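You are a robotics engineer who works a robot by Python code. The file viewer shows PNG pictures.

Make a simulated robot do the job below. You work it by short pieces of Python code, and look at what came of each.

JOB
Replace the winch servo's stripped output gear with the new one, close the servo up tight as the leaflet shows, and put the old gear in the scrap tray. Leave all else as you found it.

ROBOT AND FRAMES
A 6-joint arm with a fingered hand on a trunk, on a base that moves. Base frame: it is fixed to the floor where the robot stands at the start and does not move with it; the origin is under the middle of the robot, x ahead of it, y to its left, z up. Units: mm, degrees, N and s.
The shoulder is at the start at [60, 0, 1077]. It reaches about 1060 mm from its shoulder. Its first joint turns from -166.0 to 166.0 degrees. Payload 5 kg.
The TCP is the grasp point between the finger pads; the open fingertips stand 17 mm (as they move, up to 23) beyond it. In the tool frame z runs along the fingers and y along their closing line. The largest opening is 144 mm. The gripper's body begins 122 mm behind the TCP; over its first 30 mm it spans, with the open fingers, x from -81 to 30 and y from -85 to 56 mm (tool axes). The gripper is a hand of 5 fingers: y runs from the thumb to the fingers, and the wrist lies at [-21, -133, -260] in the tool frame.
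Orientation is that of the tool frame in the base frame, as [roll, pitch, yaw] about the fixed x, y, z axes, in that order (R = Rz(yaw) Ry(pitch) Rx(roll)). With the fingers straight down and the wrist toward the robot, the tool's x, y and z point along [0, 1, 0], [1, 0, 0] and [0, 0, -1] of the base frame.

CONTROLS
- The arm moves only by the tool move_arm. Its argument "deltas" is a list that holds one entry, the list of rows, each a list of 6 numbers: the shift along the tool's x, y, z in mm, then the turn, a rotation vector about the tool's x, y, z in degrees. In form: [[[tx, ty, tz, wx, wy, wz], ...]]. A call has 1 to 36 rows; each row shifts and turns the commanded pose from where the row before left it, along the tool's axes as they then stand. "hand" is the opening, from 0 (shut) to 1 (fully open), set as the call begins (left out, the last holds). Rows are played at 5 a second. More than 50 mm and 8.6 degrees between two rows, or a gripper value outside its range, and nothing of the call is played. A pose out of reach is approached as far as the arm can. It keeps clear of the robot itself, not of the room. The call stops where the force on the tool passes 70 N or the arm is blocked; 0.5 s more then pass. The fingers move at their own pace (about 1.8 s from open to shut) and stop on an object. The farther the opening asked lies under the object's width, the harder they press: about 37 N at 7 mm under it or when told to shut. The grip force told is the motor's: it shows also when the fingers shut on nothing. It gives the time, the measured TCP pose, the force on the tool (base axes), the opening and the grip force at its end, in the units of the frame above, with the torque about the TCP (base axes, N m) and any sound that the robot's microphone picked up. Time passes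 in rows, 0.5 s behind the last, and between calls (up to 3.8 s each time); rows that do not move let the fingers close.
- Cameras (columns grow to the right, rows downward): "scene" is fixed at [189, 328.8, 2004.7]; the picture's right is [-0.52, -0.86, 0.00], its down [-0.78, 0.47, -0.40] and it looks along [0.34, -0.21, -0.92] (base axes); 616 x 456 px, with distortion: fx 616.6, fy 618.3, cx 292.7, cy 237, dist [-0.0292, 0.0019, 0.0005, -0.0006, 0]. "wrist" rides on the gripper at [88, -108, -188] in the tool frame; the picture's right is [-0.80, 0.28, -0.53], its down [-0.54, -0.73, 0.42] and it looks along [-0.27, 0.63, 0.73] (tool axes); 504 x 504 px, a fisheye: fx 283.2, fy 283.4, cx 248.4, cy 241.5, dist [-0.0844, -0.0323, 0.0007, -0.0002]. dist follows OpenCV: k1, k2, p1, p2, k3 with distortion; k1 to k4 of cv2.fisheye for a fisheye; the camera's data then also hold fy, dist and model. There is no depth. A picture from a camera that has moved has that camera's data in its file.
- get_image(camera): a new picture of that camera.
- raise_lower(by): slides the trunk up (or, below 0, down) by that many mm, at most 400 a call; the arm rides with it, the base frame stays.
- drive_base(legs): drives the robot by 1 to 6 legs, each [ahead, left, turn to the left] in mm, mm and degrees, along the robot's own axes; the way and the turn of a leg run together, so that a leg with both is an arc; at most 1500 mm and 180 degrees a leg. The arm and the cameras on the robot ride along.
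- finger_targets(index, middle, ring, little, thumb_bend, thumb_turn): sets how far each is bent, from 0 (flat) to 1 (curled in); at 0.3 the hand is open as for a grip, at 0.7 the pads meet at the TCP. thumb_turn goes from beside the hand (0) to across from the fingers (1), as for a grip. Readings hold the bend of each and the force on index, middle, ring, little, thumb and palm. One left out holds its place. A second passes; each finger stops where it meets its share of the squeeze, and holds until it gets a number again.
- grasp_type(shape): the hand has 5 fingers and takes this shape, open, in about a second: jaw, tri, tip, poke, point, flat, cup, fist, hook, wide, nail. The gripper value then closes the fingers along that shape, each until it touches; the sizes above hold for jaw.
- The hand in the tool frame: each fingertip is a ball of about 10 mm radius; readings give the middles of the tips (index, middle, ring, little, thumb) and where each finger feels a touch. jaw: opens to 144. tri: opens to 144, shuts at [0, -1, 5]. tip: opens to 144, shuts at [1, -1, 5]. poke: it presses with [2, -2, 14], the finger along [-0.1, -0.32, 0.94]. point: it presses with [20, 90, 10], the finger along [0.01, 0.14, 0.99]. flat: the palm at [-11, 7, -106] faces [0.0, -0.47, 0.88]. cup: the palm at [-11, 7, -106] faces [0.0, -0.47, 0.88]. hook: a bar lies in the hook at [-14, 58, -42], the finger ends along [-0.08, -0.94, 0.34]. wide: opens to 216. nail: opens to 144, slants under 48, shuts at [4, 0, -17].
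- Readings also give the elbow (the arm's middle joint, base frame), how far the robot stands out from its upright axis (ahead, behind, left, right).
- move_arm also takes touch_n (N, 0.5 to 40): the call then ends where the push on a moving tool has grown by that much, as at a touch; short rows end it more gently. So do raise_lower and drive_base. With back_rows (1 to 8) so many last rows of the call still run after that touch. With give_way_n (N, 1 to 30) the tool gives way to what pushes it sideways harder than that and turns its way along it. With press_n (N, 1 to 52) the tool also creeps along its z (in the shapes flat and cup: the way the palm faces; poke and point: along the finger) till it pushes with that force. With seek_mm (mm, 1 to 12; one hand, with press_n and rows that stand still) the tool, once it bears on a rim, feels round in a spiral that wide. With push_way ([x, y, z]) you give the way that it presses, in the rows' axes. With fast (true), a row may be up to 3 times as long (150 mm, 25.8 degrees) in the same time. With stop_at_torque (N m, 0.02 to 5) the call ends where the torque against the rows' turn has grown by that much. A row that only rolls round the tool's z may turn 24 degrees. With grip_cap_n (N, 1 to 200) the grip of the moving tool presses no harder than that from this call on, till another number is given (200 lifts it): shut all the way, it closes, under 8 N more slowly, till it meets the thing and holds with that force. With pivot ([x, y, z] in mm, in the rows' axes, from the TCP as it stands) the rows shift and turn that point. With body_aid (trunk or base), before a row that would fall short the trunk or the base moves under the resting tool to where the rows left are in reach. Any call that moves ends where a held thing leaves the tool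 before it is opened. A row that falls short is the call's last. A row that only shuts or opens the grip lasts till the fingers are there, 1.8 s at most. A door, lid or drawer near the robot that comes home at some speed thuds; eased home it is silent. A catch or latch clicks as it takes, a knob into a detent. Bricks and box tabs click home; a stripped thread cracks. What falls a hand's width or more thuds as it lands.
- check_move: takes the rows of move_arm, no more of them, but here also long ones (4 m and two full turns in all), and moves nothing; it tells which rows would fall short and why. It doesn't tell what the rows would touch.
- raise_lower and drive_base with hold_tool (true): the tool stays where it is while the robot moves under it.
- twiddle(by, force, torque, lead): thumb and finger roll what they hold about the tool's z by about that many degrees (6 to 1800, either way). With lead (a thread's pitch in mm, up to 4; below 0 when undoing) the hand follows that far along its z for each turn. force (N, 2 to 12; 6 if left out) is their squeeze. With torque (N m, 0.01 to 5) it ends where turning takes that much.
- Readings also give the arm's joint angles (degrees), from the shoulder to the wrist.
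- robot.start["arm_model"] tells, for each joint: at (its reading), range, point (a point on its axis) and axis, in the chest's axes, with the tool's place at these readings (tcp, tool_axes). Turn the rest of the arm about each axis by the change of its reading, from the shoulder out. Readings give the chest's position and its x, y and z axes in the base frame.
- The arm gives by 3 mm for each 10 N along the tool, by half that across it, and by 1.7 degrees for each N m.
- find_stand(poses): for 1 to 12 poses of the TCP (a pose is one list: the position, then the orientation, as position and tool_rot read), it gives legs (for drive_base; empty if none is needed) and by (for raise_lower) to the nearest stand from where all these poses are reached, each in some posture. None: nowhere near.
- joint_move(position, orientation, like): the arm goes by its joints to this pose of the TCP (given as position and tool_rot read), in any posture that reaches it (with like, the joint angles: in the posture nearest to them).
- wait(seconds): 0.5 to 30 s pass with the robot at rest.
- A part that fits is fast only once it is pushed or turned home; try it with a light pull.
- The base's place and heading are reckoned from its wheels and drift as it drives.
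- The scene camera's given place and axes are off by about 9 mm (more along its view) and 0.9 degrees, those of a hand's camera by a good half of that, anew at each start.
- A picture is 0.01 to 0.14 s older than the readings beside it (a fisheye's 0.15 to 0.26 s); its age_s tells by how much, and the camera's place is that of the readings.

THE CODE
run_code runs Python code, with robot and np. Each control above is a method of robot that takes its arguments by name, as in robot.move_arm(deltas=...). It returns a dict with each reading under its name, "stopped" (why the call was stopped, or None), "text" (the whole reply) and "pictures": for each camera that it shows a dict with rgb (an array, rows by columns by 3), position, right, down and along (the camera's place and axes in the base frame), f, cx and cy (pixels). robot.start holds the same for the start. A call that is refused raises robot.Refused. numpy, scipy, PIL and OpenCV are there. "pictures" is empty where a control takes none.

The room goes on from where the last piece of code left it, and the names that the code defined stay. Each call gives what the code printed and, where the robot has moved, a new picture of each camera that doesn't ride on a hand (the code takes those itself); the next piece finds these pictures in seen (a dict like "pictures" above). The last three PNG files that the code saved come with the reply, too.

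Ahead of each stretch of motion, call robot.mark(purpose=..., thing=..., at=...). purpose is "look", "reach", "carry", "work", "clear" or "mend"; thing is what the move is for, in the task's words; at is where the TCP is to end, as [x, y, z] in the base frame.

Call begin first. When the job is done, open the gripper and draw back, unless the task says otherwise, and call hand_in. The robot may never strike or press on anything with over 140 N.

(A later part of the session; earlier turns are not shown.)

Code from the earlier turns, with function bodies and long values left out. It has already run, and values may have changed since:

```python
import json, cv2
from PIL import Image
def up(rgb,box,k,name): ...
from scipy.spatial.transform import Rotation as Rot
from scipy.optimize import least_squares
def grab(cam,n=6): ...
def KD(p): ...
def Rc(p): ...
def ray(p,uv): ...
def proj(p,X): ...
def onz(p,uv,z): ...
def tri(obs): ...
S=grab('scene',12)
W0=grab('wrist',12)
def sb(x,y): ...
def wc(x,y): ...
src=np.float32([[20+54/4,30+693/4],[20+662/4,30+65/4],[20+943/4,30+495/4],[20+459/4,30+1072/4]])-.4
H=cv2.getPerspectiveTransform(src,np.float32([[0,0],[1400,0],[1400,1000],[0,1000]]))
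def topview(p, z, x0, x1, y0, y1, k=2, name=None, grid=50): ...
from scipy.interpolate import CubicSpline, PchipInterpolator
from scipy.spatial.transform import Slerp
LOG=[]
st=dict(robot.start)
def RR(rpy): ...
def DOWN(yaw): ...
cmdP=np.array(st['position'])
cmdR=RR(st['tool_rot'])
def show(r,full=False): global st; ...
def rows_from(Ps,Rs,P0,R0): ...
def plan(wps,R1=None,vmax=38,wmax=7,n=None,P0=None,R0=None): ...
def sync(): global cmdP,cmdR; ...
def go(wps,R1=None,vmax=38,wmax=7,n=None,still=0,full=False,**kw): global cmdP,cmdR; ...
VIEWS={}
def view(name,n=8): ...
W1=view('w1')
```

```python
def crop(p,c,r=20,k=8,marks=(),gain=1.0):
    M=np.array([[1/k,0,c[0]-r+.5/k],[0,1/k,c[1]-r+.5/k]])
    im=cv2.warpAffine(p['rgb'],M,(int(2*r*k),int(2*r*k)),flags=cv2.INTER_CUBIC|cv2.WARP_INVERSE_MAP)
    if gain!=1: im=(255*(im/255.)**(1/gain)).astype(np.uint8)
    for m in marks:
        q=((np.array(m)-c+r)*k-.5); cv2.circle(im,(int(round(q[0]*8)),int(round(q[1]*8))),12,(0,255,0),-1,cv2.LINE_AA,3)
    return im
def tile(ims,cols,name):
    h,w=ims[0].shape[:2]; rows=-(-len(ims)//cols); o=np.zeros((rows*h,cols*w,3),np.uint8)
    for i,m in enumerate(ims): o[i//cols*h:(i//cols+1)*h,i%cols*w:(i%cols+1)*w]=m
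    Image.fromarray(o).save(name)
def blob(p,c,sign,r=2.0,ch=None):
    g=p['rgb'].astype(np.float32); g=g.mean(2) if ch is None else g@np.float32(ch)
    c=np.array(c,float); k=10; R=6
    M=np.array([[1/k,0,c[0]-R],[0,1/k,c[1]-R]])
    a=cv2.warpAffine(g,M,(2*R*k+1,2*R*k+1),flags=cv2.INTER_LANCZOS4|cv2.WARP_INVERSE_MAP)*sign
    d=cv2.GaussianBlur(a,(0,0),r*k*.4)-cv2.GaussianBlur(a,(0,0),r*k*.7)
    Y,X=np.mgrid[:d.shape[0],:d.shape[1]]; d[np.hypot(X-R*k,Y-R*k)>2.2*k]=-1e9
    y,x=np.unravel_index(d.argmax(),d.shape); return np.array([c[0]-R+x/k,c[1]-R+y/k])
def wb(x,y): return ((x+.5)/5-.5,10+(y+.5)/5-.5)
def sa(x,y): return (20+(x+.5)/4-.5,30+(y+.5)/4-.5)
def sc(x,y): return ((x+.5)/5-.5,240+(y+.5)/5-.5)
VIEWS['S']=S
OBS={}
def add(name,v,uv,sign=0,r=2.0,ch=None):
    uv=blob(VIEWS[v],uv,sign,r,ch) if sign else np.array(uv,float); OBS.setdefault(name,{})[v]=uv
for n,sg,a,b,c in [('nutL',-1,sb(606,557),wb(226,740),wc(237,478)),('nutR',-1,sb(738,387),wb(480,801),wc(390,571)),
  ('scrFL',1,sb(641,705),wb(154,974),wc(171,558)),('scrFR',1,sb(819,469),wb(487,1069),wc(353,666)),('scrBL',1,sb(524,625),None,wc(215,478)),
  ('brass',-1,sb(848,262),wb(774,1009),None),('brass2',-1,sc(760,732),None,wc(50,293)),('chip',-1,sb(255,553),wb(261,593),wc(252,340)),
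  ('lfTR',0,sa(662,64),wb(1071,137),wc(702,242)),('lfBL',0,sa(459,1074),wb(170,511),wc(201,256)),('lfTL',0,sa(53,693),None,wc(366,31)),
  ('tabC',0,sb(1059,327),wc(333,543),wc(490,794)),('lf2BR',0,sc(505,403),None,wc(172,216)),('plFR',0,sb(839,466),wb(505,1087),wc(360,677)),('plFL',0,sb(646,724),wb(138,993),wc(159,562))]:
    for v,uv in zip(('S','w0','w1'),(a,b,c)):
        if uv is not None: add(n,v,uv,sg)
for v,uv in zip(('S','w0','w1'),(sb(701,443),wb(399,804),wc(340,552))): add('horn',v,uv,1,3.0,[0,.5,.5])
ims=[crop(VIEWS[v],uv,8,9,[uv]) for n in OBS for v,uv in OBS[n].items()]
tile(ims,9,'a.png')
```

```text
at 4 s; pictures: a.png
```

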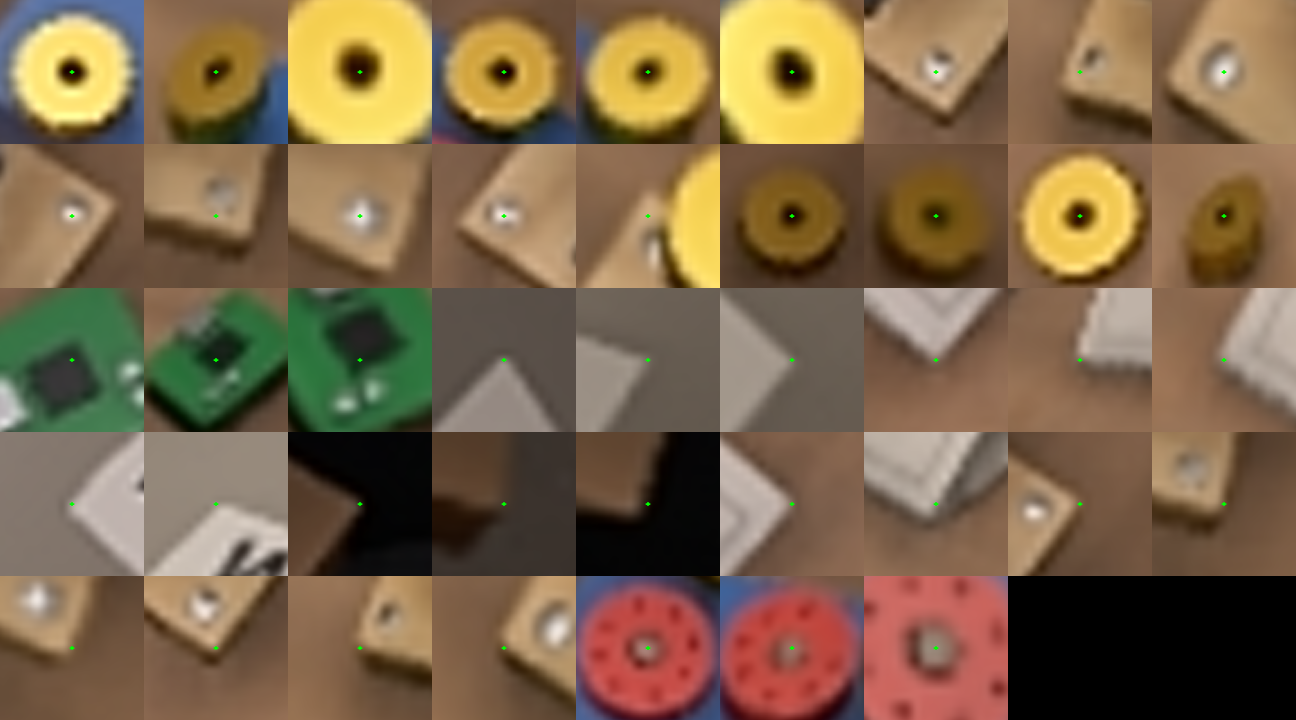

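```python
def adj(n,v,dx,dy): OBS[n][v]=OBS[n][v]+np.array([dx,dy])/9
adj('scrFL','w0',13,-12); adj('scrFR','w0',6,-20); adj('scrFL','w1',-3,-4); adj('scrFL','S',0,-3); del OBS['scrBL']
adj('chip','S',-8,18); adj('chip','w0',6,-9); adj('chip','w1',6,-21); adj('tabC','w0',-3,2); adj('tabC','w1',-3,11); adj('lf2BR','w1',-3,16)
adj('plFR','w0',-2,2); adj('plFR','w1',-5,10); adj('plFL','S',0,-2); adj('lfTL','w1',3,1); adj('lfBL','w1',-2,0);adj('lfBL','S',-2,2); adj('nutL','w1',-1,-4)
def camfix(p,x):
    # x: rotvec(deg, camera axes), shift(mm, camera axes)
    q=dict(p); R=Rc(p); U,_,Vt=np.linalg.svd(R); R=U@Vt
    q['position']=np.array(p['position'])+x[3:6]@R; R2=Rot.from_rotvec(x[:3],degrees=True).as_matrix().T@R
    q['right'],q['down'],q['along']=R2; return q
XW=np.zeros(6); XS=np.zeros(6); PT={}; PV={}
TIPOBS=[]  # (view, tool point, uv)
def BA(verbose=True,sp=0.3,sr=0.05):
    global XW,XS,PT,PV
    names=[n for n in OBS if len(OBS[n])>=2]; vs=sorted({v for n in names for v in OBS[n] if VIEWS[v]['model']=='fisheye'})
    X0=[PT[n] if n in PT else tri([(VIEWS[v],uv) for v,uv in OBS[n].items()])[0] for n in names]
    def cams(x):
        C={v:camfix(VIEWS[v],x[6:12]) for v in VIEWS if VIEWS[v]['model']!='fisheye'}
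        for i,v in enumerate(vs): C[v]=camfix(VIEWS[v],x[:6]+x[12+6*i:18+6*i])
        return C
    k=12+6*len(vs)
    def f(x):
        C=cams(x); r=[x[:3]/.4,x[3:6]/3.5,x[6:9]/.6,x[9:12]/7,(x[12:k].reshape(-1,6)/np.r_[[sr]*3,[sp]*3]).ravel()]
        for i,n in enumerate(names):
            for v,uv in OBS[n].items(): r.append((proj(C[v],x[k+3*i:k+3*i+3])-uv)/.35)
        for v,t,uv in TIPOBS:
            p=VIEWS[v]; r.append((proj(camfix(p,x[:6]),p['tcp']+RR(p['rot']).apply(t))-uv)/.6)
        return np.concatenate(r)
    s=least_squares(f,np.r_[XW,XS,np.zeros(6*len(vs)),np.ravel(X0)],loss='soft_l1',x_scale='jac'); x=s.x
    cov=np.linalg.pinv(s.jac.T@s.jac); sd=np.sqrt(np.diag(cov))
    XW,XS=x[:6],x[6:12]; C=cams(x); PV={v:x[12+6*i:18+6*i] for i,v in enumerate(vs)}
    print('XW',np.round(XW,2).tolist(),np.round(sd[:6],2).tolist(),'\nXS',np.round(XS,2).tolist(),'cost',s.cost)
    for i,n in enumerate(names):
        PT[n]=x[k+3*i:k+3*i+3]
        if verbose: print(n,PT[n],sd[k+3*i:k+3*i+3],{v:np.round(proj(C[v],PT[n])-uv,1).tolist() for v,uv in OBS[n].items()})
def cal(p): 
    if isinstance(p,str): return camfix(VIEWS[p],XW+PV.get(p,0) if VIEWS[p]['model']=='fisheye' else XS)
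    return camfix(p,XW if p['model']=='fisheye' else XS)
BA()
def ballring(p,C,r=10,n=16):
    d=C-p['position']; d/=np.linalg.norm(d); a=np.cross(d,[0,0,1]); a/=np.linalg.norm(a); b=np.cross(d,a); t=np.linspace(0,2*np.pi,n,endpoint=False)
    return proj(p,C+r*(np.outer(np.cos(t),a)+np.outer(np.sin(t),b)))
ims=[]
for v in('w0','w1'):
    p=cal(v)
    for i in(0,4):
        C=p['tcp']+RR(p['rot']).apply(p['tips'][i]); ims.append(crop(p,proj(p,C),30,9,ballring(p,C),1.8))
tile(ims,2,'a.png')
```

```text
XW [0.25, -0.84, -0.26, 2.9, 1.88, -0.94] [0.33, 0.31, 0.26, 4.33, 3.43, 3.62] 
XS [0.02, -0.7, 0.34, -1.4, -4.08, 22.45] cost 13.280678935101433
nutL [573.7 140.8 891.4] [5.3 3.8 4.9] {'S': [0.1, -0.2], 'w0': [0.0, 0.2], 'w1': [-0.1, -0.1]}
nutR [615.9  40.8 891.9] [5.7 4.2 4.8] {'S': [-0.0, -0.1], 'w0': [-0.0, -0.0], 'w1': [-0.0, 0.1]}
scrFL [529.3 150.3 792. ] [5.2 3.7 5.5] {'S': [0.1, 0.0], 'w0': [0.1, 0.1], 'w1': [-0.0, -0.2]}
scrFR [591.4   4.  789.8] [5.8 4.3 5.4] {'S': [-0.1, -0.1], 'w0': [-0.2, 0.1], 'w1': [0.1, -0.0]}
brass [683.9 -74.3 794.1] [6.8 5.1 5.6] {'S': [-0.0, 0.4], 'w0': [0.3, -0.1]}
brass2 [529.5 458.7 797.9] [5.4 4.9 5.8] {'S': [0.0, 0.0], 'w1': [0.0, -0.0]}
chip [703.8 278.7 791.8] [6.9 4.8 5.6] {'S': [0.0, 0.2], 'w0': [0.1, -0.2], 'w1': [0.0, 0.1]}
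lfTR [1018.4   88.8 1040.6] [9.3 6.3 5.2] {'S': [0.0, 0.1], 'w0': [0.2, -0.1], 'w1': [-0.1, 0.0]}
lfBL [712.2 412.7 785.4] [7.1 5.5 5.9] {'S': [-0.1, -0.4], 'w0': [-0.4, -0.2], 'w1': [-0.2, 0.3]}
lfTL [ 848.2  470.3 1045.7] [7.8 6.2 5. ] {'S': [-0.0, 0.1], 'w1': [0.2, 0.0]}
tabC [ 596.7 -154.9  780.9] [6.2 5.1 5.5] {'S': [-0.0, 0.1], 'w0': [0.2, -0.2], 'w1': [-0.1, 0.1]}
lf2BR [704.6 490.7 787.4] [7.1 5.9 5.9] {'S': [-0.1, -0.2], 'w1': [-0.3, 0.0]}
plFR [587.8  -6.3 791.4] [5.8 4.4 5.5] {'S': [-0.1, -0.2], 'w0': [-0.4, 0.2], 'w1': [0.1, -0.0]}
plFL [519.7 152.6 790.5] [5.1 3.7 5.6] {'S': [0.2, 0.5], 'w0': [0.0, -0.1], 'w1': [0.2, -0.1]}
horn [604.1  68.9 880.8] [5.6 4.1 4.9] {'S': [-0.0, -0.2], 'w0': [-0.3, 0.1], 'w1': [0.1, -0.0]}
at 4 s; pictures: a.png
```

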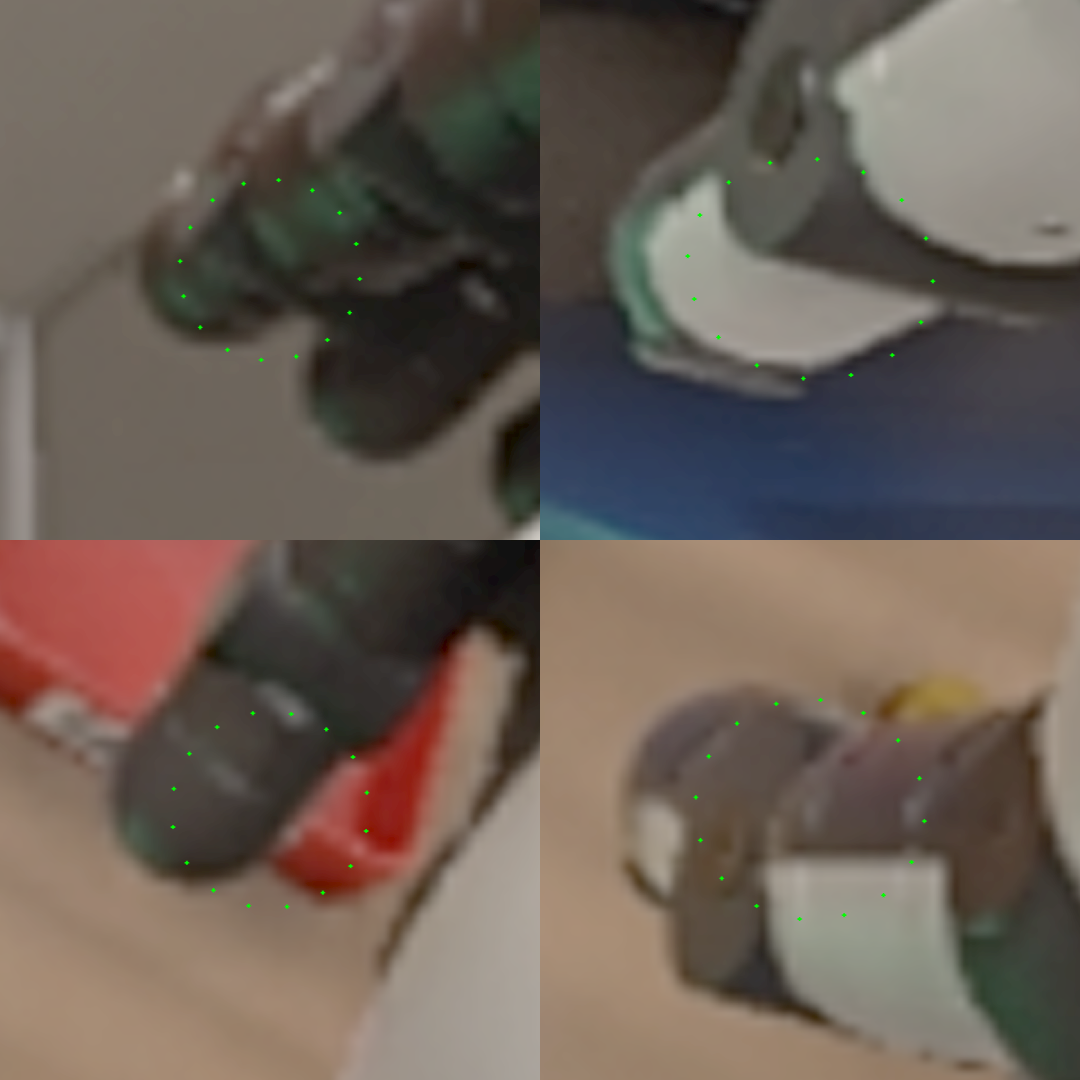

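```python
TIPOBS.clear()
for v,i,off in [('w1',0,(-77,-7)),('w1',4,(-65,-2)),('w0',0,(-55,0))]:
    p=cal(v); C=p['tcp']+RR(p['rot']).apply(p['tips'][i]); uv=proj(p,C)+np.array(off)/9
    print(v,i,uv,'nominal',proj(VIEWS[v],C)); TIPOBS.append((v,p['tips'][i],uv))
BA()
p=cal('w1'); C=p['tcp']
for a in np.eye(3): print(a,proj(p,C+RR(p['rot']).apply(a*10))-proj(p,C))
print(RR(W1['rot']).inv().apply(W1['position']-W1['tcp']), RR(W0['rot']).inv().apply(W0['position']-W0['tcp']))
print(np.round(RR(W1['rot']).inv().apply(Rc(W1)),4).tolist(),np.round(RR(W0['rot']).inv().apply(Rc(W0)),4).tolist())
```

```text
w1 0 [247.6 268.7] nominal [255.3 270.4]
w1 4 [222.8 338.4] nominal [230.3 340.1]
w0 0 [254.8 228. ] nominal [259.7 228.6]
XW [0.25, -0.66, -0.08, 8.37, 2.09, -1.09] [0.28, 0.25, 0.16, 1.19, 1.38, 1.82] 
XS [0.15, -0.69, 0.56, -0.94, -7.37, 14.32] cost 16.652658234755688
nutL [578.6 137.7 892. ] [2.  1.  3.3] {'S': [0.1, -0.2], 'w0': [0.0, 0.2], 'w1': [-0.1, -0.1]}
nutR [620.7  36.7 892.7] [2.2 0.8 3. ] {'S': [-0.0, -0.1], 'w0': [-0.0, -0.0], 'w1': [-0.0, 0.0]}
scrFL [534.1 147.4 791.7] [2.1 1.2 4. ] {'S': [0.1, 0.0], 'w0': [0.1, 0.1], 'w1': [-0.0, -0.2]}
scrFR [596.2  -0.3 789.7] [2.5 1.1 3.8] {'S': [-0.1, -0.1], 'w0': [-0.2, 0.1], 'w1': [0.1, -0.0]}
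brass [689.1 -79.5 794.4] [3.1 1.4 3.9] {'S': [-0.0, 0.4], 'w0': [0.3, -0.1]}
brass2 [535.3 458.3 798. ] [2.4 3.1 4.5] {'S': [0.0, 0.0], 'w1': [0.0, -0.0]}
chip [710.5 276.2 792.1] [3.1 2.  4.1] {'S': [0.0, 0.2], 'w0': [0.1, -0.3], 'w1': [0.0, 0.1]}
lfTR [1026.3   83.5 1043.7] [4.7 1.8 2.8] {'S': [0.0, 0.1], 'w0': [0.3, -0.1], 'w1': [-0.2, 0.0]}
lfBL [719.4 411.3 785.8] [3.4 2.9 4.6] {'S': [-0.1, -0.4], 'w0': [-0.4, -0.2], 'w1': [-0.2, 0.3]}
lfTL [ 856.1  468.8 1048.7] [3.8 3.3 2.9] {'S': [-0.0, 0.1], 'w1': [0.2, 0.0]}
tabC [ 600.9 -160.5  780.8] [2.7 1.6 3.9] {'S': [-0.0, 0.1], 'w0': [0.2, -0.2], 'w1': [-0.1, 0.1]}
lf2BR [711.9 490.  788. ] [3.3 3.4 4.5] {'S': [-0.1, -0.2], 'w1': [-0.2, 0.0]}
plFR [592.5 -10.7 791.4] [2.5 1.1 4. ] {'S': [-0.1, -0.3], 'w0': [-0.4, 0.2], 'w1': [0.1, -0.0]}
plFL [524.4 149.8 790.2] [2.1 1.2 4.1] {'S': [0.2, 0.5], 'w0': [-0.0, -0.1], 'w1': [0.2, -0.0]}
horn [609.   65.1 881.4] [2.2 0.8 3.2] {'S': [-0.0, -0.2], 'w0': [-0.2, 0.1], 'w1': [0.1, -0.0]}
[1. 0. 0.] [-9.9 -5.9]
[0. 1. 0.] [ 3.6 -9.7]
[0. 0. 1.] [-5.9  3. ]
[  87.5 -108.4 -189.4] [  86.9 -107.3 -188.2]
[[-0.7961, 0.2819, -0.5354], [-0.5422, -0.7252, 0.4242], [-0.2686, 0.6282, 0.7303]] [[-0.7971, 0.2808, -0.5345], [-0.5404, -0.7266, 0.4242], [-0.2693, 0.627, 0.731]]
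at 4 s; pictures: none, as the robot has not moved
```

```python
robot.mark(purpose='reach',thing='right thumb nut',at=[620,37,893])
go([[619.5,37.5,925]],DOWN(112.5),vmax=25)
W2=view('w2'); p=cal(W2)
Image.fromarray(crop(p,proj(p,PT['horn']),90,6,[proj(p,PT[n]) for n in PT])).save('a.png')
up(W2['rgb'],(0,0,504,504),2,'b.png')
print(RR(W2['rot']).inv().apply(W2['position']-W2['tcp']))
```

```text
stopped None | time_s 5.7 | position [619.8, 36.3, 924.4] | tool_rot [-179.7, 0.0, 112.3] | wrist_force [0.6, -0.1, -0.6] | moment [0.0, -0.04, -0.01] | finger_gap 51.0 | grip_force 0.0 | finger forces [0.1, 0.1, 0.1, 0.0, 0.0, 0.0]
    {'fingertips': [[-0.8, 35.7, 6.0], [-12.9, -5.4, -66.6], [-34.9, -9.9, -79.5], [-50.9, -12.2, -87.8], [0.8, -36.7, 3.8]], "joints allow a turn about the tool's z of": [0.0, -100.0]}
[  89.  -107.  -188.2]
at 6 s; pictures: scene, a.png, b.png
```

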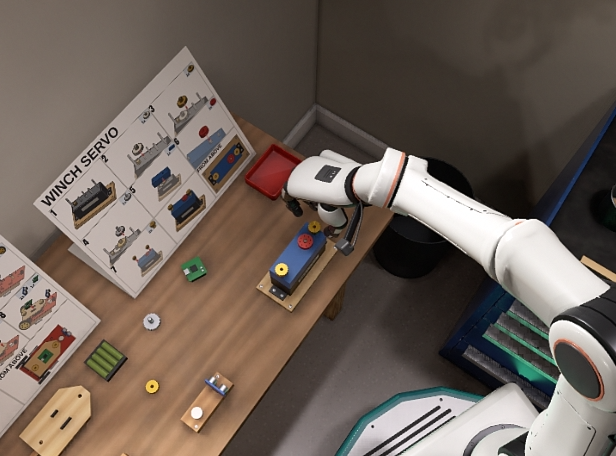

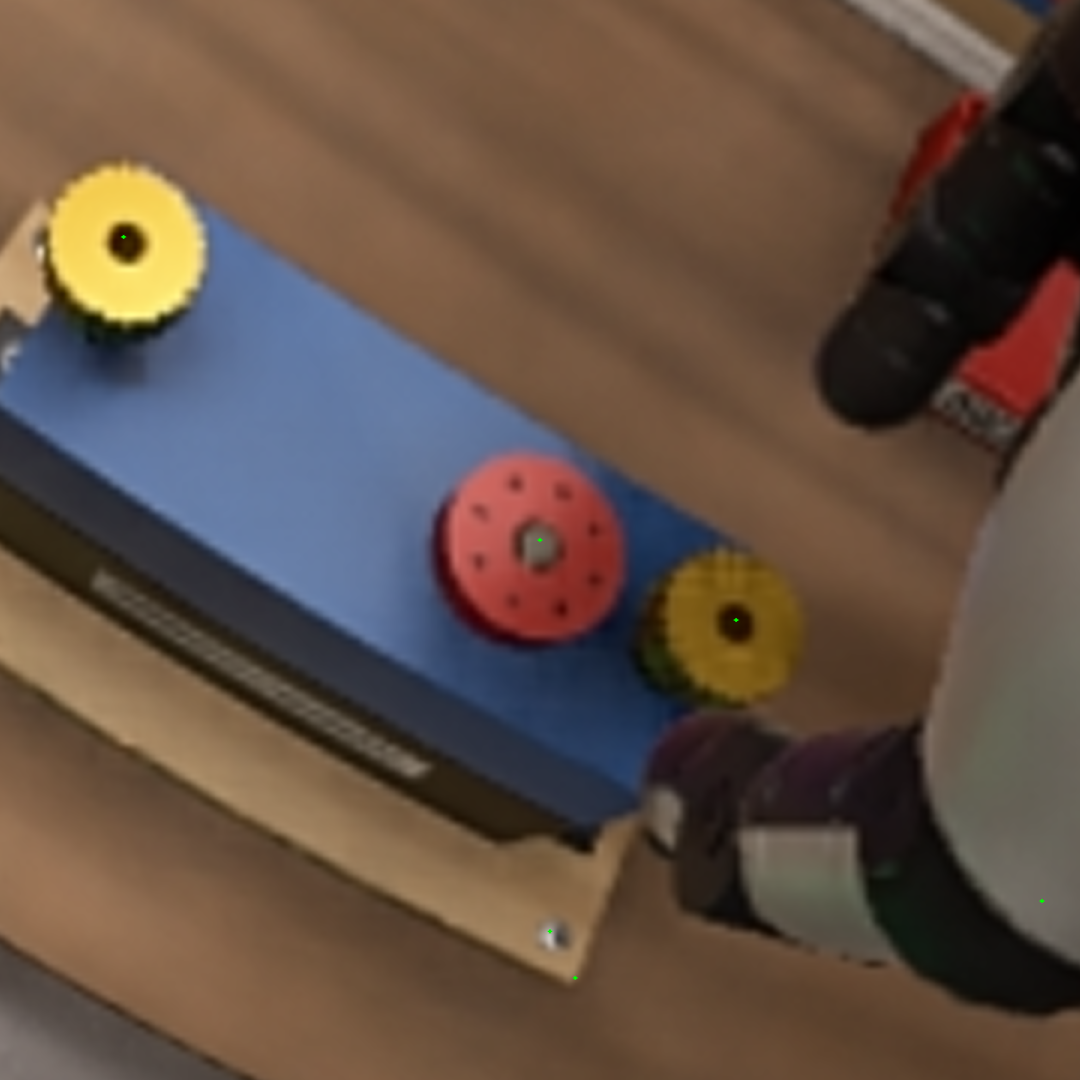

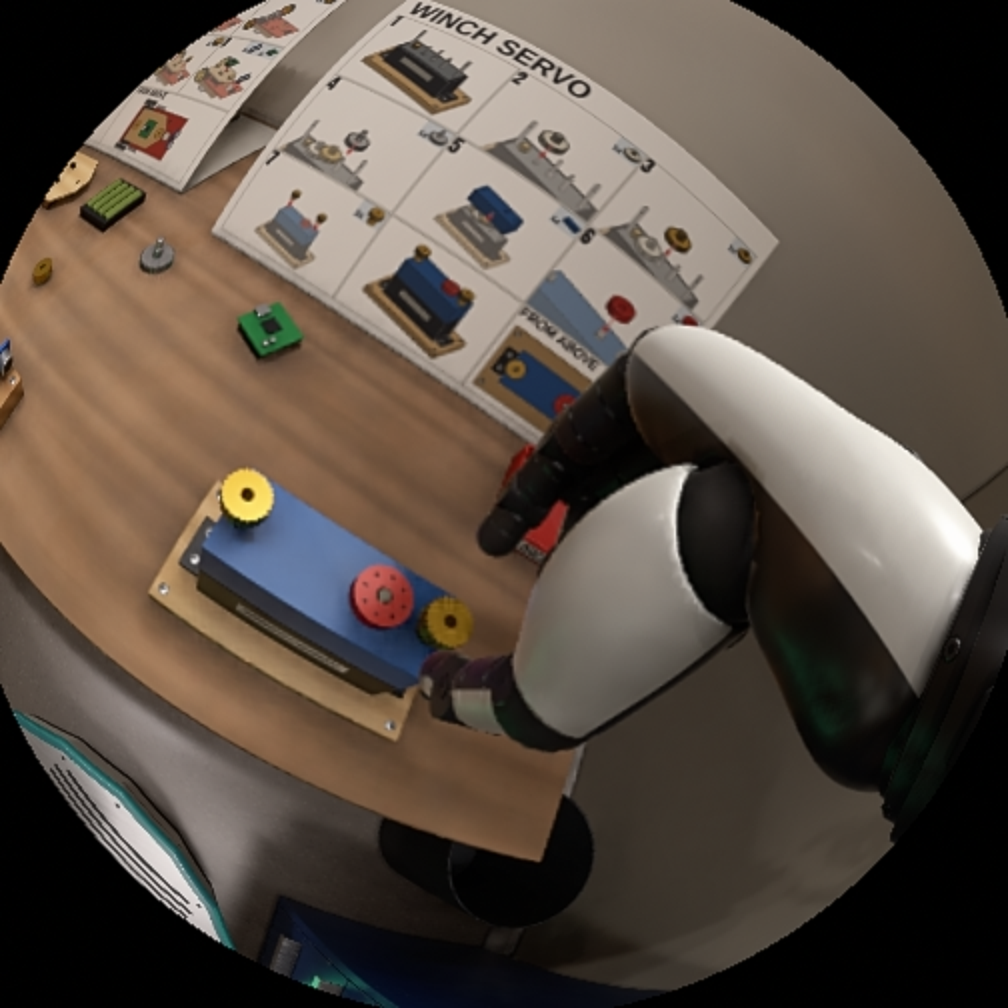

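```python
p=cal('w2')
for n,sg,r,ch in [('nutL',-1,4,None),('nutR',-1,4,None),('horn',1,5,[0,.5,.5]),('scrFL',1,2.5,None),('scrFR',1,2.5,None),('brass2',-1,2,None)]:
    add(n,'w2',proj(p,PT[n])+[0,.5],sg,r,ch)
for n,uv in [('chip',wc(270,326)),('lfTR',wc(778,241)),('lfBL',wc(211,233)),('lf2BR',wc(180,192)),('tabC',wc(541,861)),('plFR',wc(397,741)),('plFL',wc(148,592))]: add(n,'w2',uv)
tile([crop(W2,OBS[n]['w2'],8,9,[OBS[n]['w2']]) for n in OBS if 'w2' in OBS[n]],7,'a.png')
for v in('w0','w1','w2'):
    p=VIEWS[v]; print(v,p['position'].tolist(),Rc(p).tolist(),p['tcp'],p['rot'])
q=robot.get_image(camera='wrist'); print(q['text']); print(q['pictures']['wrist']['position'].tolist())
BA()
up(W2['rgb'],(60,220,260,390),6,'b.png')
```

```text
w0 [372.3, -116.0, 1245.6] [[0.2831, -0.7966, 0.534], [-0.7264, -0.5417, -0.4229], [0.6262, -0.2682, -0.7321]] [ 479.4 -202.7 1057.2] [-179.9, 0.0, 90.1]
w1 [453.6, 50.1, 1188.2] [[0.5403, -0.648, 0.5368], [-0.4918, -0.7608, -0.4233], [0.6828, -0.0352, -0.7298]] [585.7   5.3 999. ] [-180.0, 0.1, 110.3]
w2 [488.0, 78.4, 1113.2] [[0.5667, -0.6285, 0.5329], [-0.4659, -0.7779, -0.4218], [0.6795, -0.0092, -0.7336]] [619.8  36.3 924.4] [-179.7, 0.0, 112.3]
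taken
[488.0, 78.4, 1113.2]
XW [0.28, -0.33, -0.28, 6.9, 2.28, -0.72] [0.25, 0.19, 0.16, 0.98, 1.27, 1.79] 
XS [0.27, -0.58, 0.38, -3.3, -5.24, 10.31] cost 29.457693000683037
nutL [579.8 137.3 888.8] [1.6 0.9 2.8] {'S': [-0.0, -0.2], 'w0': [0.1, 0.1], 'w1': [0.1, -0.2], 'w2': [-0.2, 0.1]}
nutR [622.   35.9 890.4] [1.7 0.7 2.5] {'S': [-0.0, -0.1], 'w0': [0.1, -0.1], 'w1': [0.0, -0.0], 'w2': [-0.1, 0.1]}
scrFL [535.1 146.1 787.5] [1.6 1.1 3.5] {'S': [0.3, -0.1], 'w0': [0.1, 0.3], 'w1': [0.2, 0.1], 'w2': [-0.3, -1.1]}
scrFR [597.2  -1.7 787.3] [1.9 1.  3.1] {'S': [0.0, -0.0], 'w0': [-0.3, 0.2], 'w1': [-0.0, 0.0], 'w2': [0.2, -0.1]}
brass [691.  -81.1 792.1] [2.6 1.3 3.4] {'S': [-0.0, 0.4], 'w0': [0.3, -0.1]}
brass2 [535.9 459.6 791.9] [1.8 2.6 3.6] {'S': [-0.0, -0.0], 'w1': [-0.0, 0.1], 'w2': [-0.0, -0.0]}
chip [712.3 276.6 787.4] [2.4 1.7 3.4] {'S': [-0.0, 0.2], 'w0': [0.0, -0.3], 'w1': [-0.1, 0.2], 'w2': [0.2, -0.0]}
lfTR [1029.8   84.4 1042.3] [3.9 1.6 2.4] {'S': [0.0, 0.1], 'w0': [0.4, -0.2], 'w1': [-0.4, 0.2], 'w2': [0.1, -0.1]}
lfBL [721.8 412.7 778.2] [2.6 2.5 3.8] {'S': [-0.1, -0.3], 'w0': [-0.5, 0.1], 'w1': [-0.3, 0.9], 'w2': [0.2, -0.4]}
lfTL [ 858.   471.6 1045.3] [3.5 2.8 2.6] {'S': [-0.0, 0.2], 'w1': [0.2, 0.0]}
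tabC [ 602.6 -162.7  778.7] [2.2 1.4 3.1] {'S': [-0.1, 0.1], 'w0': [0.3, -0.1], 'w1': [-0.2, -0.0], 'w2': [0.1, 0.1]}
lf2BR [713.8 491.9 780.9] [2.6 3.  3.8] {'S': [-0.1, -0.1], 'w1': [-0.4, 0.4], 'w2': [0.1, -0.2]}
plFR [593.5 -12.4 789.7] [1.9 1.  3.1] {'S': [0.1, -0.4], 'w0': [-0.4, 0.2], 'w1': [0.2, 0.0], 'w2': [-0.1, -0.1]}
plFL [525.3 149.4 786.6] [1.6 1.1 3.5] {'S': [-0.0, 0.5], 'w0': [-0.2, -0.2], 'w1': [0.0, -0.3], 'w2': [0.3, 0.5]}
horn [610.3  64.4 878.6] [1.7 0.7 2.7] {'S': [-0.0, -0.1], 'w0': [-0.2, 0.1], 'w1': [0.1, -0.1], 'w2': [-0.0, 0.1]}
at 6 s; pictures: a.png, b.png
```

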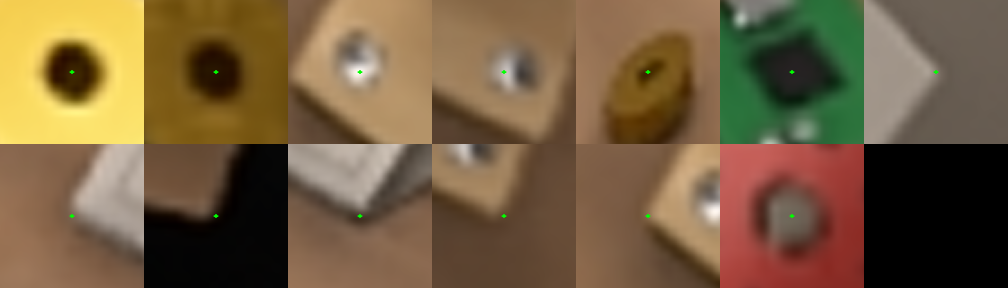

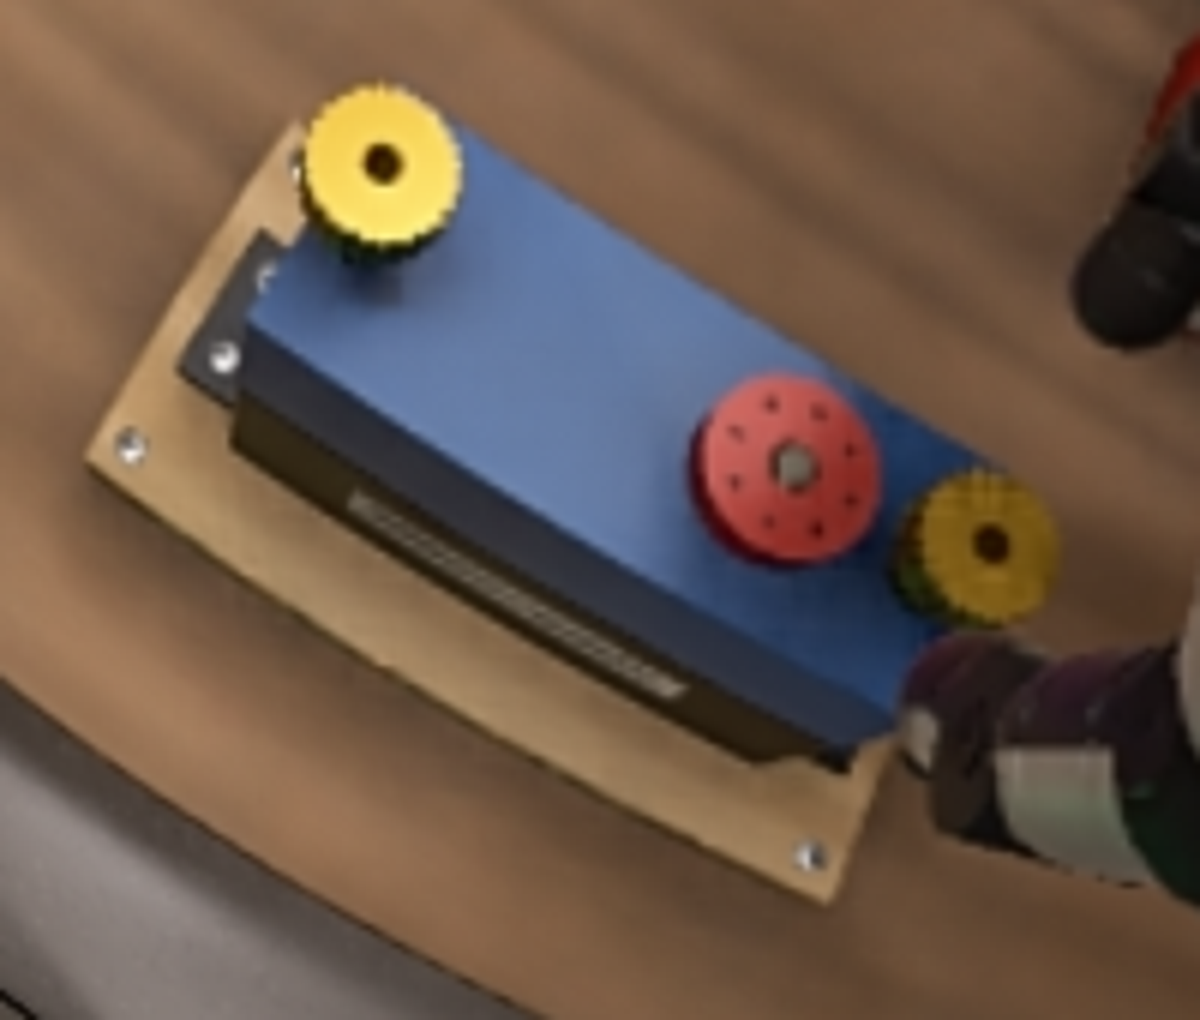

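```python
adj('scrFL','w2',-2,-9); adj('scrFR','w2',7,-1); adj('lfBL','w2',-2,0); adj('lf2BR','w2',0,-3);adj('plFL','w2',-2,1)
def w2b(x,y): return (60+(x+.5)/6-.5,220+(y+.5)/6-.5)
add('covFL','w2',w2b(245,316)); add('covFL','S',sb(640,616)); add('covFL','w0',wb(187,836)); add('covFL','w1',wc(204,517))
LEVEL=[('nutL','nutR'),('scrFL','scrFR'),('plFL','plFR'),('brass','brass2'),('lfTL','lfTR'),('lfBL','lf2BR')]
PRIOR=[]  # (name, axis vector, value, sd)
def BA(verbose=True,sp=0.4,sr=0.1):
    global XW,XS,PT,PV
    names=[n for n in OBS if len(OBS[n])>=2]; vs=sorted({v for n in names for v in OBS[n] if VIEWS[v]['model']=='fisheye'})
    X0=[PT[n] if n in PT else tri([(cal(v),uv) for v,uv in OBS[n].items()])[0] for n in names]
    byv={}
    for i,n in enumerate(names):
        for v,uv in OBS[n].items(): byv.setdefault(v,[]).append((i,uv))
    byv={v:(np.array([a for a,b in l]),np.array([b for a,b in l])) for v,l in byv.items()}
    def cams(x):
        C={v:camfix(VIEWS[v],x[6:12]) for v in byv if VIEWS[v]['model']!='fisheye'}
        for i,v in enumerate(vs): C[v]=camfix(VIEWS[v],x[:6]+x[12+6*i:18+6*i])
        return C
    k=12+6*len(vs); ix={n:i for i,n in enumerate(names)}
    def f(x):
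        C=cams(x); X=x[k:].reshape(-1,3); r=[x[:3]/.4,x[3:6]/3.5,x[6:9]/.6,x[9:12]/7,(x[12:k].reshape(-1,6)/np.r_[[sr]*3,[sp]*3]).ravel()]
        for v,(ii,uv) in byv.items(): r.append((proj(C[v],X[ii])-uv).ravel()/.3)
        for v,t,uv in TIPOBS:
            p=VIEWS[v]; r.append((proj(camfix(p,x[:6]),p['tcp']+RR(p['rot']).apply(t))-uv)/1.2)
        r.append([(X[ix[a],2]-X[ix[b],2])/.3 for a,b in LEVEL if a in ix and b in ix]); r.append([(X[ix[n]]@a-val)/sd for n,a,val,sd in PRIOR])
        return np.concatenate(r)
    s=least_squares(f,np.r_[XW,XS,np.zeros(6*len(vs)),np.ravel(X0)],loss='soft_l1',x_scale='jac',max_nfev=40); x=s.x
    cov=np.linalg.pinv(s.jac.T@s.jac); sd=np.sqrt(np.diag(cov))
    XW,XS=x[:6],x[6:12]; C=cams(x); PV={v:x[12+6*i:18+6*i] for i,v in enumerate(vs)}
    print('XW',np.round(XW,2).tolist(),np.round(sd[:6],2).tolist(),'\nXS',np.round(XS,2).tolist(),'cost',s.cost)
    for i,n in enumerate(names):
        PT[n]=x[k+3*i:k+3*i+3]
        if verbose: print(n,PT[n],sd[k+3*i:k+3*i+3],{v:np.round(proj(C[v],PT[n])-uv,1).tolist() for v,uv in OBS[n].items() if np.abs(proj(C[v],PT[n])-uv).max()>.45})
BA()
def ring(C,r,n=24,dz=0):
    t=np.linspace(0,2*np.pi,n,endpoint=False); return np.array(C)+np.c_[r*np.cos(t),r*np.sin(t),np.full(n,dz)]
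ims=[]
for v,r in(('w0',22),('w1',30),('w2',36)):
    p=cal(v); m=np.vstack([ring(PT['nutR'],12),ring(PT['nutR'],12,dz=-10),ring(PT['horn'],15),ring(PT['horn'],15,dz=-10)])
    ims.append(crop(p,proj(p,(PT['nutR']+PT['horn'])/2-[0,0,5]),r,300/r,proj(p,m),1.5))
    m=np.vstack([ring(PT['nutL'],12),ring(PT['nutL'],12,dz=-10),ring(PT['nutL'],6,12,dz=-20)])
    ims.append(crop(p,proj(p,PT['nutL']-[0,0,8]),r*2/3,450/r,proj(p,m),1.5))
tile([cv2.resize(i,(520,520)) for i in ims[::2]+ims[1::2]],3,'a.png')
```

```text
XW [0.45, -0.2, -0.31, 6.44, 3.03, -0.77] [0.26, 0.17, 0.19, 1.02, 1.4, 2.57] 
XS [0.42, -0.63, 0.33, -1.7, -2.72, 16.67] cost 32.64266971436945
nutL [579.  136.2 891.2] [2.  1.  3.1] {}
nutR [621.9  35.6 891.2] [2.2 1.  3.1] {}
scrFL [535.4 145.2 789.5] [2.1 1.1 3.5] {}
scrFR [597.7  -2.1 789.5] [2.3 1.1 3.5] {}
brass [691.3 -81.  793.7] [2.9 1.4 3.5] {}
brass2 [535.8 456.3 793.7] [2.5 2.5 3.5] {}
chip [711.2 274.8 790.1] [2.7 1.9 3.7] {}
lfTR [1025.6   84.4 1044.9] [4.1 2.2 3. ] {}
lfBL [719.3 409.6 783.2] [2.9 2.5 3.7] {'w0': [-0.6, -0.1], 'w2': [0.2, -1.0]}
lfTL [ 856.   469.2 1045. ] [3.8 2.9 3. ] {}
tabC [ 603.3 -162.4  779.8] [2.7 1.6 3.7] {}
lf2BR [712.8 488.9 783.3] [3.1 3.  3.7] {}
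plFR [594.3 -12.7 789.9] [2.4 1.1 3.7] {}
plFL [525.3 148.  789.8] [2.1 1.2 3.7] {'S': [0.1, 0.5], 'w0': [-0.2, -0.5], 'w2': [0.3, 0.5]}
horn [609.8  64.  880.3] [2.2 0.9 3.3] {}
covFL [554.3 134.5 865. ] [2.  1.1 3.5] {'S': [-0.7, -0.2]}
at 6 s; pictures: a.png
```

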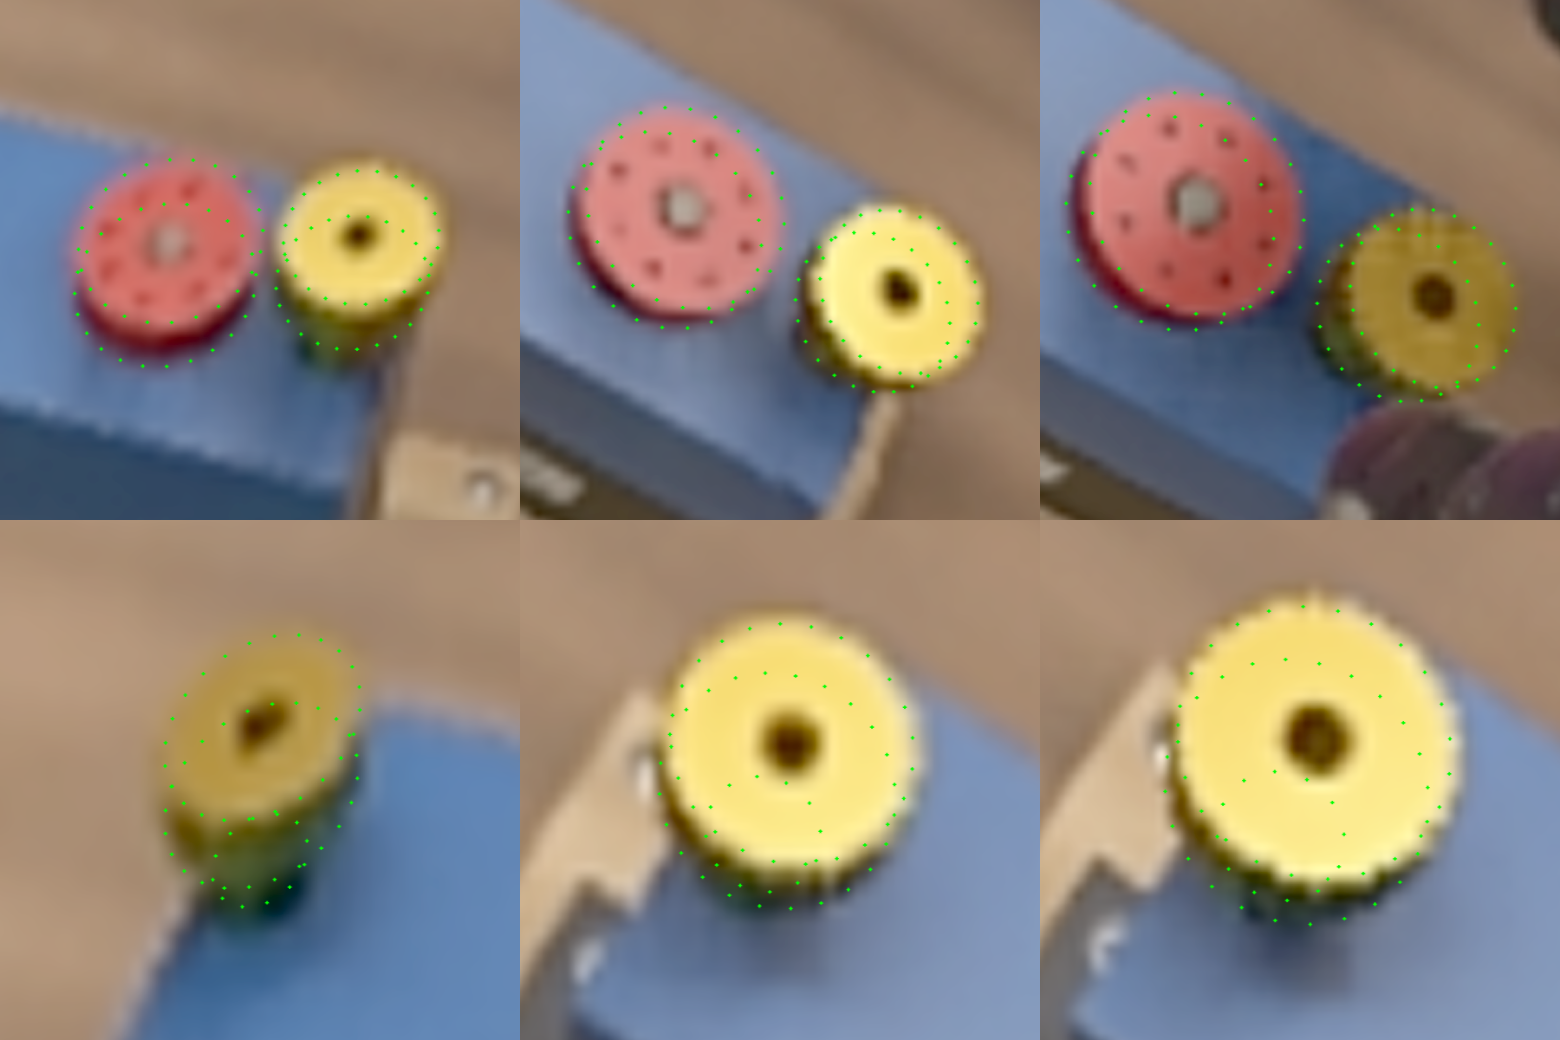

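```python
YAW=113.0
robot.mark(purpose='reach',thing='right thumb nut',at=[621.7,35.8,891])
go([[621.7,35.8,891]],DOWN(YAW),vmax=12,hand=0.27,touch_n=6)
def grip(hand,cap=None,n=1,full=False,**kw):
    if cap is not None: kw['grip_cap_n']=cap
    return show(robot.move_arm(deltas=[[[0.]*6]*n],hand=hand,**kw),full)
if not st['stopped']:
    grip(0,6,3,True)
p=cal(view('w3')); Image.fromarray(crop(p,proj(p,PT['nutR']),50,10,proj(p,ring(PT['nutR'],12)),1.4)).save('a.png')
```

```text
stopped None | time_s 7.5 | position [621.6, 34.7, 891.5] | tool_rot [-179.7, 0.0, 113.0] | wrist_force [0.9, 1.4, -0.7] | moment [-0.02, 0.02, 0.0] | finger_gap 36.9 | grip_force 0.0 | finger forces [0.0, 0.0, 0.1, 0.1, 0.1, 0.1]
    {'fingertips': [[0.3, 29.2, 6.0], [-12.2, -5.3, -66.6], [-36.1, -10.1, -79.4], [-52.7, -11.8, -88.3], [-0.7, -32.0, 3.5]], "joints allow a turn about the tool's z of": [10.0, -100.0]}
time_s: 9.4
position: [621.4, 34.7, 891.8]
tool_rot: [-179.7, 0.0, 113.0]
wrist_force: [-0.6, -0.5, 1.3]
mean force: [-0.2, -0.15, 0.07]
moment: [0.03, 0.02, -0.01]
finger_gap: 19.3
grip_force: 5.9
shape: tip
bend: [0.64, 0.99, 1.0, 1.0, 0.64, 1.0]
finger forces: [5.5, 0.0, 0.1, 0.0, 6.0, 0.0]
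fingertips: [[1.3, 19.2, 6.1], [-12.2, -4.3, -79.1], [-35.1, -8.8, -88.9], [-51.7, -8.7, -96.9], [0.8, -23.4, 3.9]]
touch: [[0.3, 11.0, 6.6], -, -, -, [0.0, -14.4, 4.1]]
joint angles: [4.8, 14.4, 0.0, 119.5, 47.1, 23.6, -80.0]
elbow: [185.4, -12.8, 1409.0]
joints allow a turn about the tool's z of: [10.0, -100.0]
trunk travel left (down, up): [-486.0, 104.0]
robot x, y, heading: [1.9, -3.1, -0.1]
stands out: [692.0, 319.0, 319.0, 319.0]
chest position: [1.8, -0.3, 1077.2]
chest axes: [[1.0, 0.0, -0.001], [0.0, 1.0, -0.0004], [0.001, 0.0004, 1.0]]
at 9 s; pictures: scene, a.png
```

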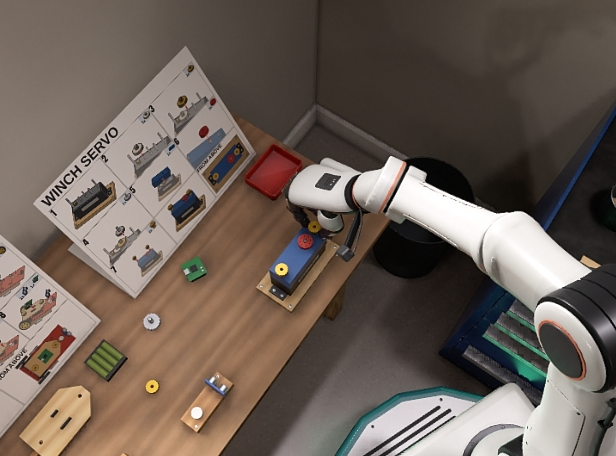

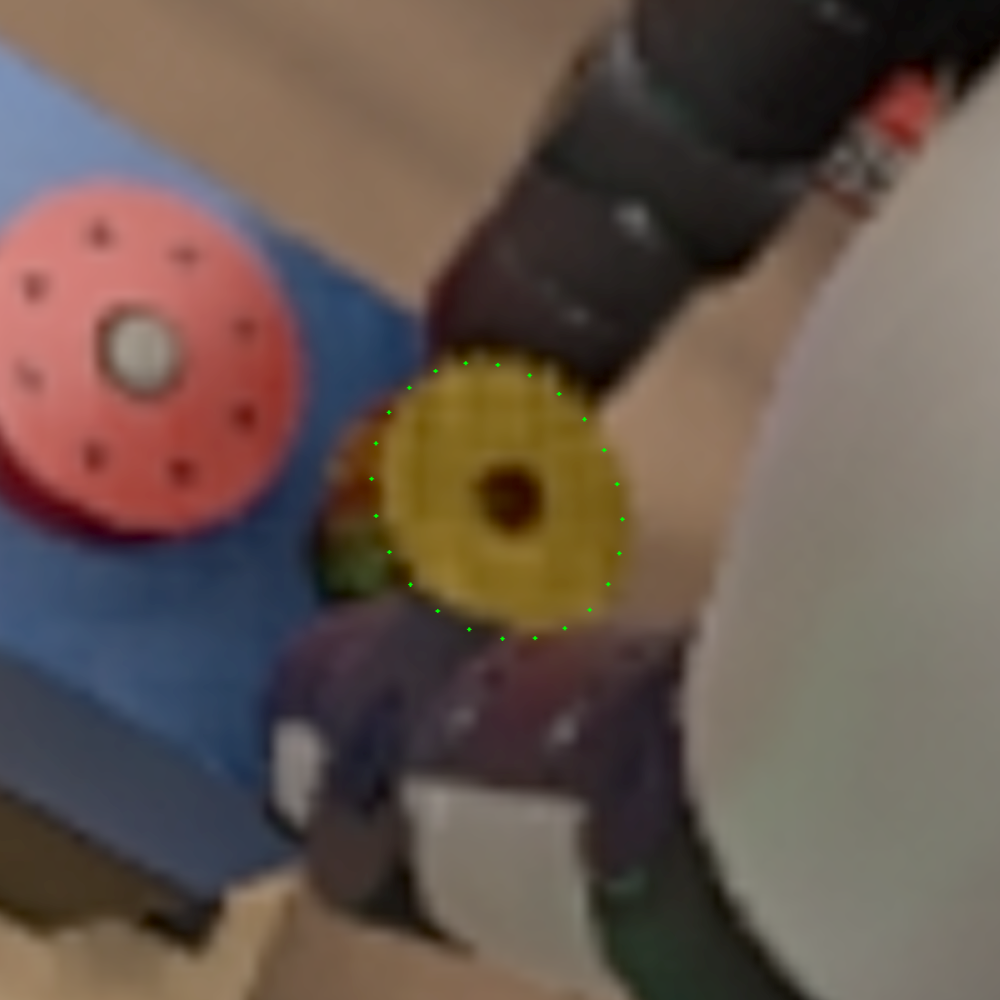

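```python
p=cal('w3')
for n,sg,r,ch in [('nutL',-1,4,None),('nutR',-1,4,None),('horn',1,5,[0,.5,.5]),('brass2',-1,2,None)]:
    add(n,'w3',proj(p,PT[n])+[.5,0],sg,r,ch)
G3=dict(st)
robot.mark(purpose='work',thing='right thumb nut',at=[621,35,894])
r=show(robot.twiddle(by=-720,lead=-1.0),True); sync()
p=cal(view('w4')); Image.fromarray(crop(p,proj(p,PT['nutR']),50,10,proj(p,ring(PT['nutR'],12)),1.4)).save('a.png')
```

```text
time_s: 66.1
position: [625.6, 39.1, 901.8]
tool_rot: [179.7, 1.2, -167.7]
wrist_force: [-1.0, 1.6, 1.5]
moment: [0.0, 0.06, -0.03]
finger_gap: 17.6
grip_force: 4.9
shape: tip
bend: [0.66, 1.0, 1.0, 1.0, 0.63, 1.0]
finger forces: [7.9, 0.0, 0.1, 0.0, 6.4, 0.0]
fingertips: [[1.4, 15.0, 5.8], [-11.7, -3.0, -82.7], [-35.3, -6.0, -93.1], [-53.7, -8.2, -98.7], [1.1, -23.6, 3.8]]
touch: [[2.4, 8.5, 6.8], -, -, -, [3.5, -15.8, 7.2]]
joint angles: [8.4, 36.5, 0.0, 84.2, 9.2, 91.0, -152.3]
elbow: [300.2, -37.1, 1337.3]
trunk travel left (down, up): [-486.0, 104.0]
robot x, y, heading: [1.9, -3.1, -0.1]
stands out: [738.0, 319.0, 319.0, 319.0]
chest position: [2.2, -0.3, 1077.2]
chest axes: [[1.0, 0.0, -0.0013], [0.0, 1.0, -0.0004], [0.0013, 0.0004, 1.0]]
fingers rolled: -234.0
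strokes: 5
stopped: the arm has no room for the strokes
at 66 s; pictures: scene, a.png
```

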